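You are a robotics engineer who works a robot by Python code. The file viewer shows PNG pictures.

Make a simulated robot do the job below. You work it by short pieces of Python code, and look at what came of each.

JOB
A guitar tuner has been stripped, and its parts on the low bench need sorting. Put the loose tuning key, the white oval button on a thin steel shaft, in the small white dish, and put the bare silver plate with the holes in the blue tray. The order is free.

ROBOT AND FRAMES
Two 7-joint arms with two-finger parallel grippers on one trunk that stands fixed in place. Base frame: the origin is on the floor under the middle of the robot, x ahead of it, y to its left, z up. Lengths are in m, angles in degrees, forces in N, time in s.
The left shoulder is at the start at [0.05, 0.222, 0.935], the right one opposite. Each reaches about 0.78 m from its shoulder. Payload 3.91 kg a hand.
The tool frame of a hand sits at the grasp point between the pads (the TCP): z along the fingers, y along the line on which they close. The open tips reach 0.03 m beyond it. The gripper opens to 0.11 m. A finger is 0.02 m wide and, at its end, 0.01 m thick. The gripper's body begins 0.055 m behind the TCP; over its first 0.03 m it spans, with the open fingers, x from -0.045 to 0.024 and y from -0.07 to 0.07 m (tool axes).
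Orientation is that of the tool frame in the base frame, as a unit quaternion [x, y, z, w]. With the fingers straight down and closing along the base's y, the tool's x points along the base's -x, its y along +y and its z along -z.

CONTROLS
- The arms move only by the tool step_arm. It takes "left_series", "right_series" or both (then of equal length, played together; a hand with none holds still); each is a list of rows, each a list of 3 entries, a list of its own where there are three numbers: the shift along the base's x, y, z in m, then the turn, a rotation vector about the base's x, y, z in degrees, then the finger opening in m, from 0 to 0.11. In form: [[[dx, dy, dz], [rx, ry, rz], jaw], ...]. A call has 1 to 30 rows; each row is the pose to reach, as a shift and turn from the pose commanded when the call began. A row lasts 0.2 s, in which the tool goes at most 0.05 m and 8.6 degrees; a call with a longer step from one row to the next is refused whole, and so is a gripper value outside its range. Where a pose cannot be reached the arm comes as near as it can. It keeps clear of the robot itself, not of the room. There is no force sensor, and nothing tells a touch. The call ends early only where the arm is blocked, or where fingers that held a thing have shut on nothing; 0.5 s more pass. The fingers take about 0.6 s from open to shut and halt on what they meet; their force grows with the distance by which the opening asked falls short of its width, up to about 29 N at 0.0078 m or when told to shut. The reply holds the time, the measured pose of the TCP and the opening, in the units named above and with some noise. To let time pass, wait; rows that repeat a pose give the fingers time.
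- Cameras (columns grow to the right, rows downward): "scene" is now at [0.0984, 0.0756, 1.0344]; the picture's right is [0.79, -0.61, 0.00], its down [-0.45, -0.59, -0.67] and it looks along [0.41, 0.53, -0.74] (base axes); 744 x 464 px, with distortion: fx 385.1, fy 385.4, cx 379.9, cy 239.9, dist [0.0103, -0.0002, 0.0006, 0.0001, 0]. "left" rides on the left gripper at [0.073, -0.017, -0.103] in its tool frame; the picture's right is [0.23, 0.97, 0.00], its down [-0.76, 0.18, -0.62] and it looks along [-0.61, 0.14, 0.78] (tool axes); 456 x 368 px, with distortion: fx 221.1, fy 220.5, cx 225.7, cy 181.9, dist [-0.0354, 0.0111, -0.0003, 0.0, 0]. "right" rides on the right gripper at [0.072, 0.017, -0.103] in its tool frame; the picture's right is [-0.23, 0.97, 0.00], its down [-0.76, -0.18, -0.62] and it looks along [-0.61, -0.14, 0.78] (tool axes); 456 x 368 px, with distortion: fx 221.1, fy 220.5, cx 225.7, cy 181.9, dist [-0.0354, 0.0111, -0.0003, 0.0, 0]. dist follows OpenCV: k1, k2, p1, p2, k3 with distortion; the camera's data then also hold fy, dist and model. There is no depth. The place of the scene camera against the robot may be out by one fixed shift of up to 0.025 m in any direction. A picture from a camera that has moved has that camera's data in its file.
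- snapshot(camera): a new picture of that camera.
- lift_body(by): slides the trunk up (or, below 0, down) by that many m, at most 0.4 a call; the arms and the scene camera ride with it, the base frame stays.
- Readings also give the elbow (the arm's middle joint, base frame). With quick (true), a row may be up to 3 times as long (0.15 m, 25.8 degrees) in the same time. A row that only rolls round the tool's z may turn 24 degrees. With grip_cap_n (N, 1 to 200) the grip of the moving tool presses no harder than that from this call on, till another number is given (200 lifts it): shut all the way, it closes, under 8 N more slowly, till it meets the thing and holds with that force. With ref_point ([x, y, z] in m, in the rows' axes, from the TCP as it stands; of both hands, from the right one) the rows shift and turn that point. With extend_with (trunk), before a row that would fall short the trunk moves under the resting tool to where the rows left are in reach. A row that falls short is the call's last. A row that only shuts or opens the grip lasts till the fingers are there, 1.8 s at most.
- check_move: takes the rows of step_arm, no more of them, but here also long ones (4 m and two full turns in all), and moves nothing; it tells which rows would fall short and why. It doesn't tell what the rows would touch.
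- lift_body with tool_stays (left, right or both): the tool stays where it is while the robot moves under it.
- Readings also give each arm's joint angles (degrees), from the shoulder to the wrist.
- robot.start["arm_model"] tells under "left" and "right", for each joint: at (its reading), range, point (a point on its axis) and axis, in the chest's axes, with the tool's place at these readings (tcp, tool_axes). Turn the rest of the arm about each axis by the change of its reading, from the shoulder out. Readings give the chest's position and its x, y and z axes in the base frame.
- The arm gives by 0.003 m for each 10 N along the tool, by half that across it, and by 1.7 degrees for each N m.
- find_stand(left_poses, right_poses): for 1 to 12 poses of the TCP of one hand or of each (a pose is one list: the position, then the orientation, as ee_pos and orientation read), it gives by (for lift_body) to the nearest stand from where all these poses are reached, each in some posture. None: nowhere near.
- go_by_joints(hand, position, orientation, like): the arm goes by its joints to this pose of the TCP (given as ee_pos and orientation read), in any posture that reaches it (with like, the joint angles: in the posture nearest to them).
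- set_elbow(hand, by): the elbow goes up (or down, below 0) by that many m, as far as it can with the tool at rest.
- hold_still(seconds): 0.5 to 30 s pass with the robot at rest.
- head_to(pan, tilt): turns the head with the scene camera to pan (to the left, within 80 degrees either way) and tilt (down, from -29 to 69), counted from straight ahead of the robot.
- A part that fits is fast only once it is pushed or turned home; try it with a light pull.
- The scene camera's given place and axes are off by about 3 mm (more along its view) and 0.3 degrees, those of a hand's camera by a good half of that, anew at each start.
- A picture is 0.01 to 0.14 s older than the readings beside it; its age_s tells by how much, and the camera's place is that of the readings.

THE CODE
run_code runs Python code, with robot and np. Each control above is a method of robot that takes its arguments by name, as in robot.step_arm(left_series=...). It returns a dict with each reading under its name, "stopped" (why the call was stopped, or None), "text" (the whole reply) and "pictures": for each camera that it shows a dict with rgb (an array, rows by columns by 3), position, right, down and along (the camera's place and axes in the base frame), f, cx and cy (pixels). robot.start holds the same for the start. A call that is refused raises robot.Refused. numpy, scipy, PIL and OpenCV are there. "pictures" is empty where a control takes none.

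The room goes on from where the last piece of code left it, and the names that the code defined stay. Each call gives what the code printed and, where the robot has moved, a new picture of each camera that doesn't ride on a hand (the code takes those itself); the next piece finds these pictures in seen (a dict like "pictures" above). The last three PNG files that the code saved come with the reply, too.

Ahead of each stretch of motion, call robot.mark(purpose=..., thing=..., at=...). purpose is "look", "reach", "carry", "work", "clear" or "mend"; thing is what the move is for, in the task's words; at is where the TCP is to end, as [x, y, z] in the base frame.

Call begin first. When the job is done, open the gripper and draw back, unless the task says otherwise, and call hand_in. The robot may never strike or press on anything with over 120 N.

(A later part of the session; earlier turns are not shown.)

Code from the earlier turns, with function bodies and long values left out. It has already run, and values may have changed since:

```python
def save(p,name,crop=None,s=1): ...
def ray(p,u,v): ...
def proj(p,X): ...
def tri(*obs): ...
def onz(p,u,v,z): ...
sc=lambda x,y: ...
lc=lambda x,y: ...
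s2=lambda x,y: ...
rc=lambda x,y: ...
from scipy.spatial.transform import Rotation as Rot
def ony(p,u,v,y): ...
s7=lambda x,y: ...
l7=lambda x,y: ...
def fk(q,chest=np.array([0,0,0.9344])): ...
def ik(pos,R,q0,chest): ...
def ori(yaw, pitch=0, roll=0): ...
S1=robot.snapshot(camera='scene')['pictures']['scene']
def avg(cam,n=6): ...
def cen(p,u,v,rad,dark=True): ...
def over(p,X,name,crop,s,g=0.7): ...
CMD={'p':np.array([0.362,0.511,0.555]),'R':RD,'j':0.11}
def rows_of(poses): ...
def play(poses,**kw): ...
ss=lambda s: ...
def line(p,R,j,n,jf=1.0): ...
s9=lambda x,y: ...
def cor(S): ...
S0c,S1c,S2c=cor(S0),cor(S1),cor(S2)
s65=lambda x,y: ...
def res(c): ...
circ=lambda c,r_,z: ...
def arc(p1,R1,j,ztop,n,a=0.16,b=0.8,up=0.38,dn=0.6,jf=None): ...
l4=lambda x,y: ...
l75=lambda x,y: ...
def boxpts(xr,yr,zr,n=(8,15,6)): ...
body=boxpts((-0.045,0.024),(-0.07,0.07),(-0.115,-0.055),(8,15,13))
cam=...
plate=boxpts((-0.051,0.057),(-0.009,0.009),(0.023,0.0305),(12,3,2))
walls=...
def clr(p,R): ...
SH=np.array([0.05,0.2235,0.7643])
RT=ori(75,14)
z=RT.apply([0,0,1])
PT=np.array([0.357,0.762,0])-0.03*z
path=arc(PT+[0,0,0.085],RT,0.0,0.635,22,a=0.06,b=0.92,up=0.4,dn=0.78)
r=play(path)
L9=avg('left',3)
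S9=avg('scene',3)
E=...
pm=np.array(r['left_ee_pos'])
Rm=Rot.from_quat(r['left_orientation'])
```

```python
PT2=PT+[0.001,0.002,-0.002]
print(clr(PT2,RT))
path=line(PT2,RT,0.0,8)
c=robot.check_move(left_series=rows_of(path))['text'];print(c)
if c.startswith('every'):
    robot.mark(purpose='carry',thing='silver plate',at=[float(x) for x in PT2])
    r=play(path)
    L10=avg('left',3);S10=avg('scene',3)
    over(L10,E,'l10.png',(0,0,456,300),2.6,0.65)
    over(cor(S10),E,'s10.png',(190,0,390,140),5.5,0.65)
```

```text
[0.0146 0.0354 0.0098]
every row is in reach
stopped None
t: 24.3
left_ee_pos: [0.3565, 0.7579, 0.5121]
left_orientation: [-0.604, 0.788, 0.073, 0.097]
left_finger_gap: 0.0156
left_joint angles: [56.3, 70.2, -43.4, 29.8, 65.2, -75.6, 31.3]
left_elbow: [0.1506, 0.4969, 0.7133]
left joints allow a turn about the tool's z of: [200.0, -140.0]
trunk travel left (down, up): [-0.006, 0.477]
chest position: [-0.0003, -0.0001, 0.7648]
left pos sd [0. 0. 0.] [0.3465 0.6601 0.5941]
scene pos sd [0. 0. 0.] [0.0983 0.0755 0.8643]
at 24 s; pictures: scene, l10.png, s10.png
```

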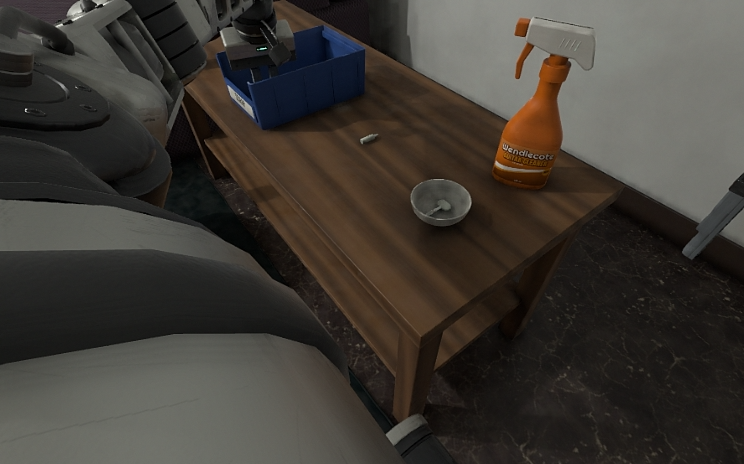

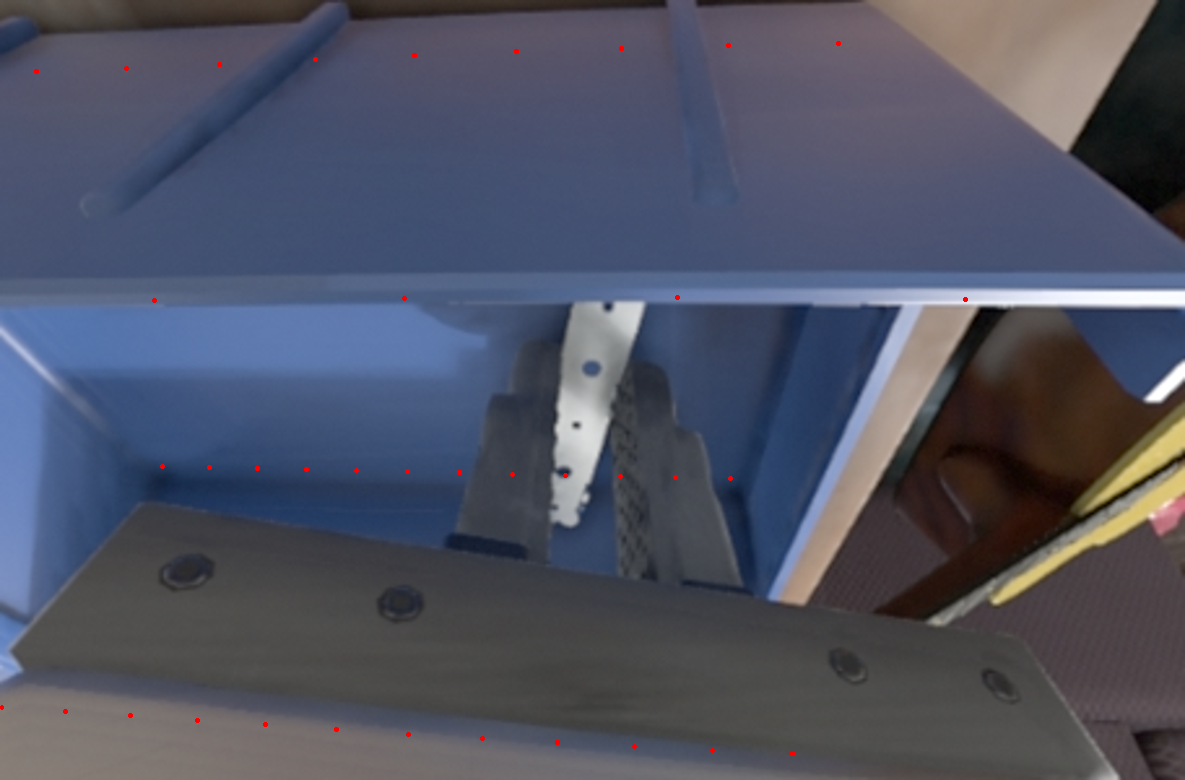

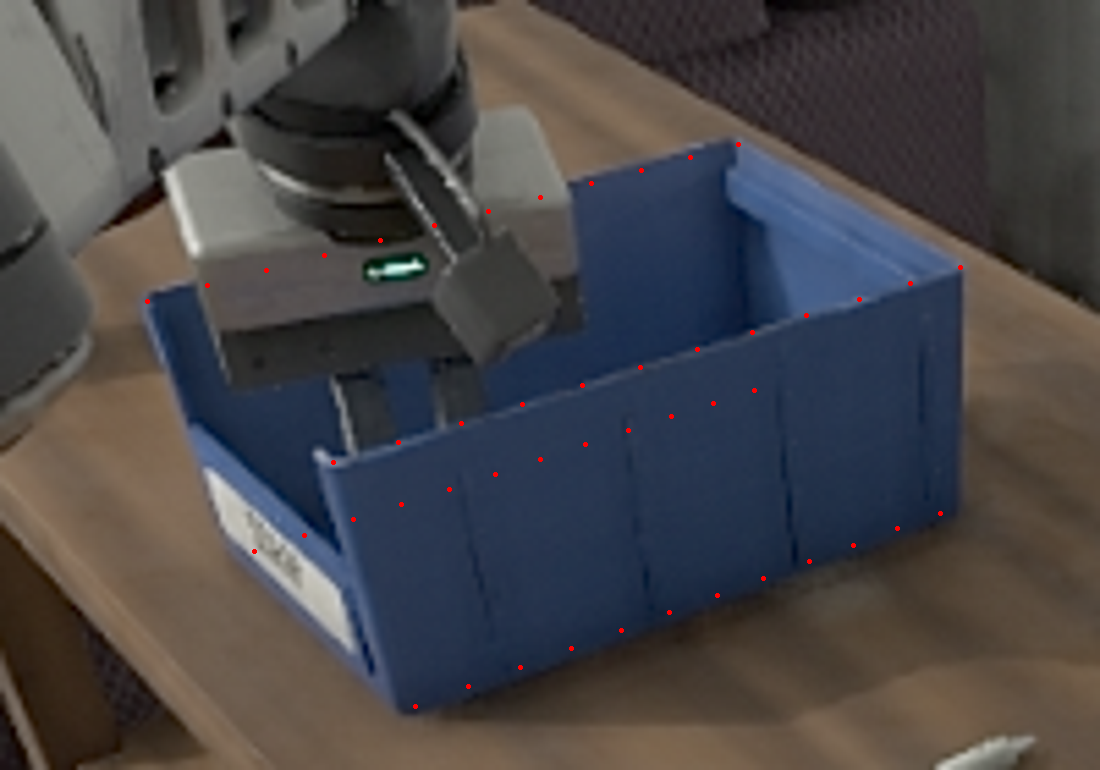

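```python
PE=np.array([0.356,0.742,0.675])
robot.mark(purpose='clear',thing='silver plate',at=[float(x) for x in PE])
r=play([(CMD['p'],CMD['R'],0.034)])
L11=avg('left',1)
path=[(p,R,0.034 if p[2]<0.62 else 0.11) for p,R,j in line(PE,RT,0.034,9)]
c=robot.check_move(left_series=rows_of(path))['text'];print(c)
if c.startswith('every'):
    r=play(path)
L12=avg('left',3);S12=avg('scene',3)
over(L11,[],'l11.png',(0,0,456,300),2,0.65)
over(L12,[],'l12.png',(0,0,456,300),2.6,0.65)
both=np.vstack([np.asarray(S1['rgb'])[0:240,180:620],np.asarray(S12['rgb'])[0:240,180:620]])
save({'rgb':both},'cmp.png',None,2.5)
```

```text
stopped None
t: 25.0
left_ee_pos: [0.3562, 0.756, 0.5102]
left_orientation: [-0.602, 0.789, 0.076, 0.095]
left_finger_gap: 0.0339
left_joint angles: [56.8, 69.9, -43.7, 29.2, 64.5, -75.6, 31.2]
left_elbow: [0.1551, 0.4993, 0.7126]
left joints allow a turn about the tool's z of: [200.0, -140.0]
trunk travel left (down, up): [-0.006, 0.477]
chest position: [-0.0003, -0.0, 0.7647]
left pos sd [0. 0. 0.] [0.3468 0.6597 0.5945]
every row is in reach
stopped None
t: 27.1
left_ee_pos: [0.3564, 0.7419, 0.6755]
left_orientation: [-0.604, 0.788, 0.074, 0.097]
left_finger_gap: 0.11
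left_joint angles: [82.2, 72.3, -41.9, 37.7, 46.9, -99.4, 30.3]
left_elbow: [0.153, 0.5024, 0.7657]
left joints allow a turn about the tool's z of: [200.0, -140.0]
trunk travel left (down, up): [-0.006, 0.477]
chest position: [-0.0003, -0.0, 0.7647]
left pos sd [0. 0. 0.] [0.3464 0.6448 0.7576]
scene pos sd [0. 0. 0.] [0.0984 0.0755 0.8643]
at 27 s; pictures: scene, l11.png, l12.png, cmp.png
```

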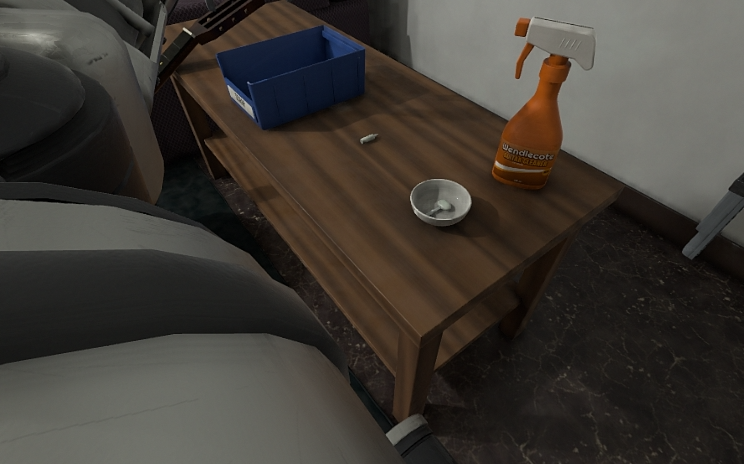

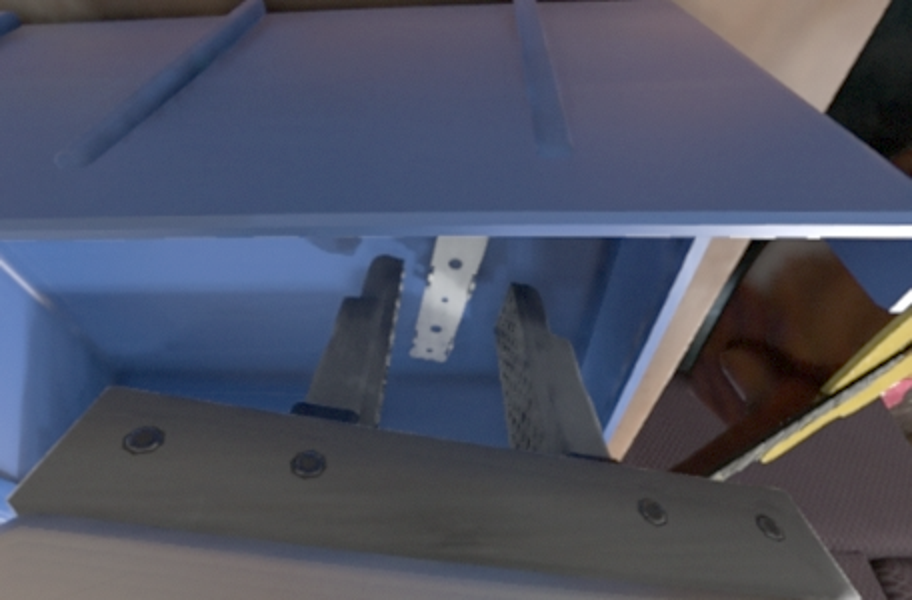

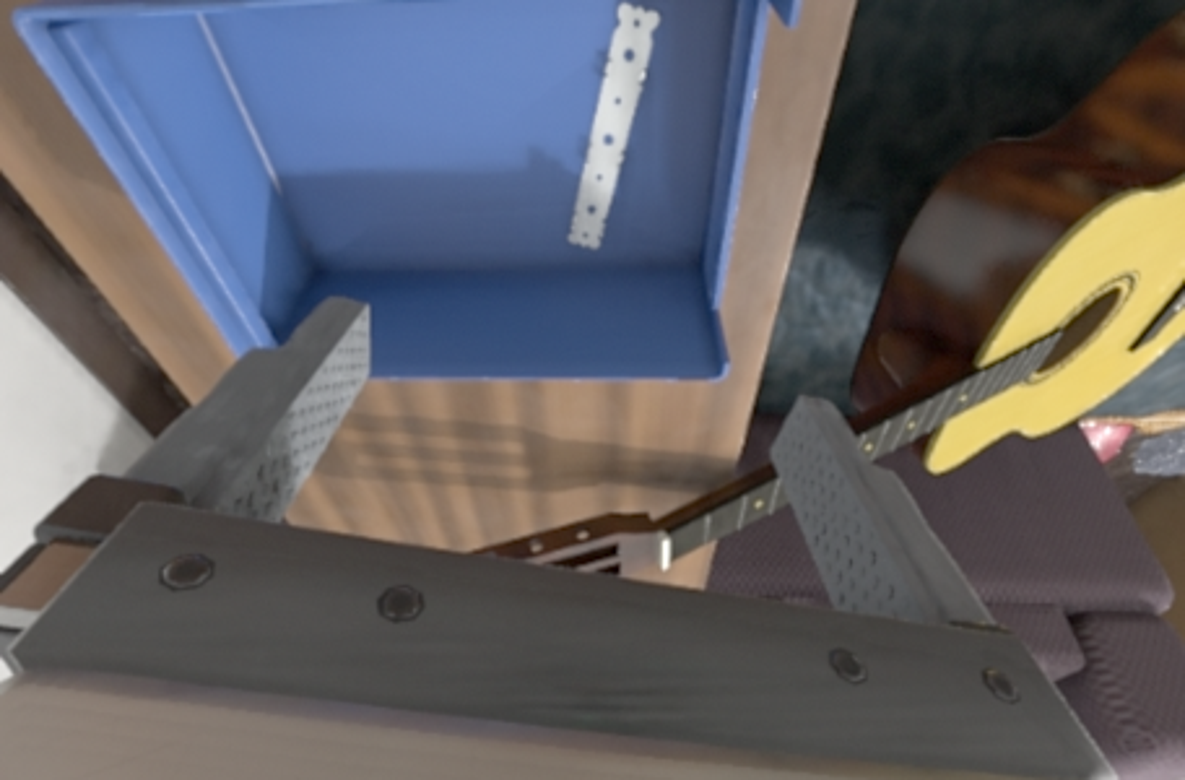

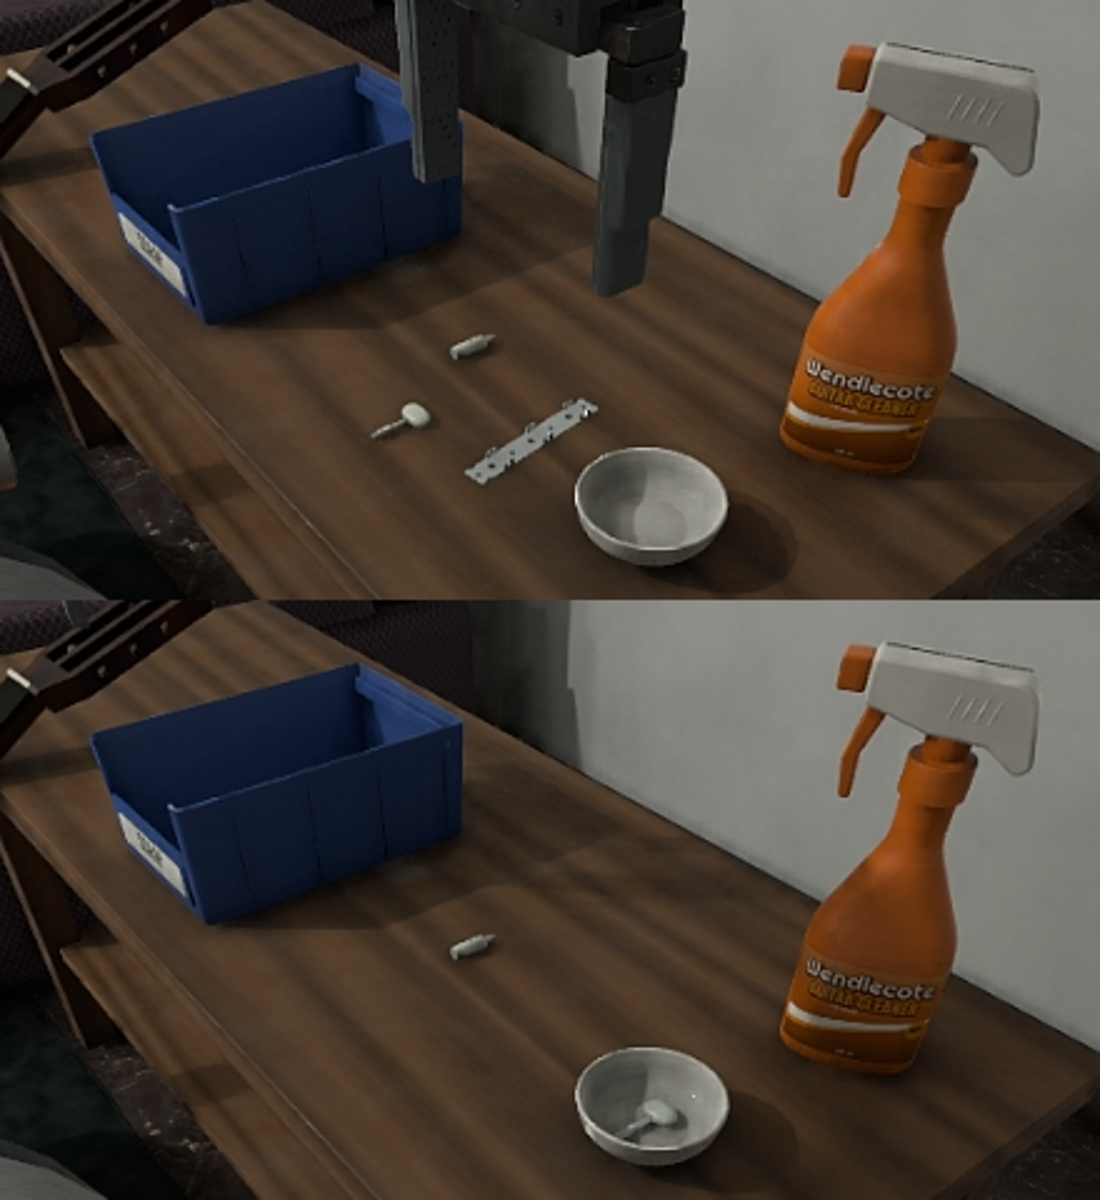

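Request:
hand_in()

```text
Handed in.
```

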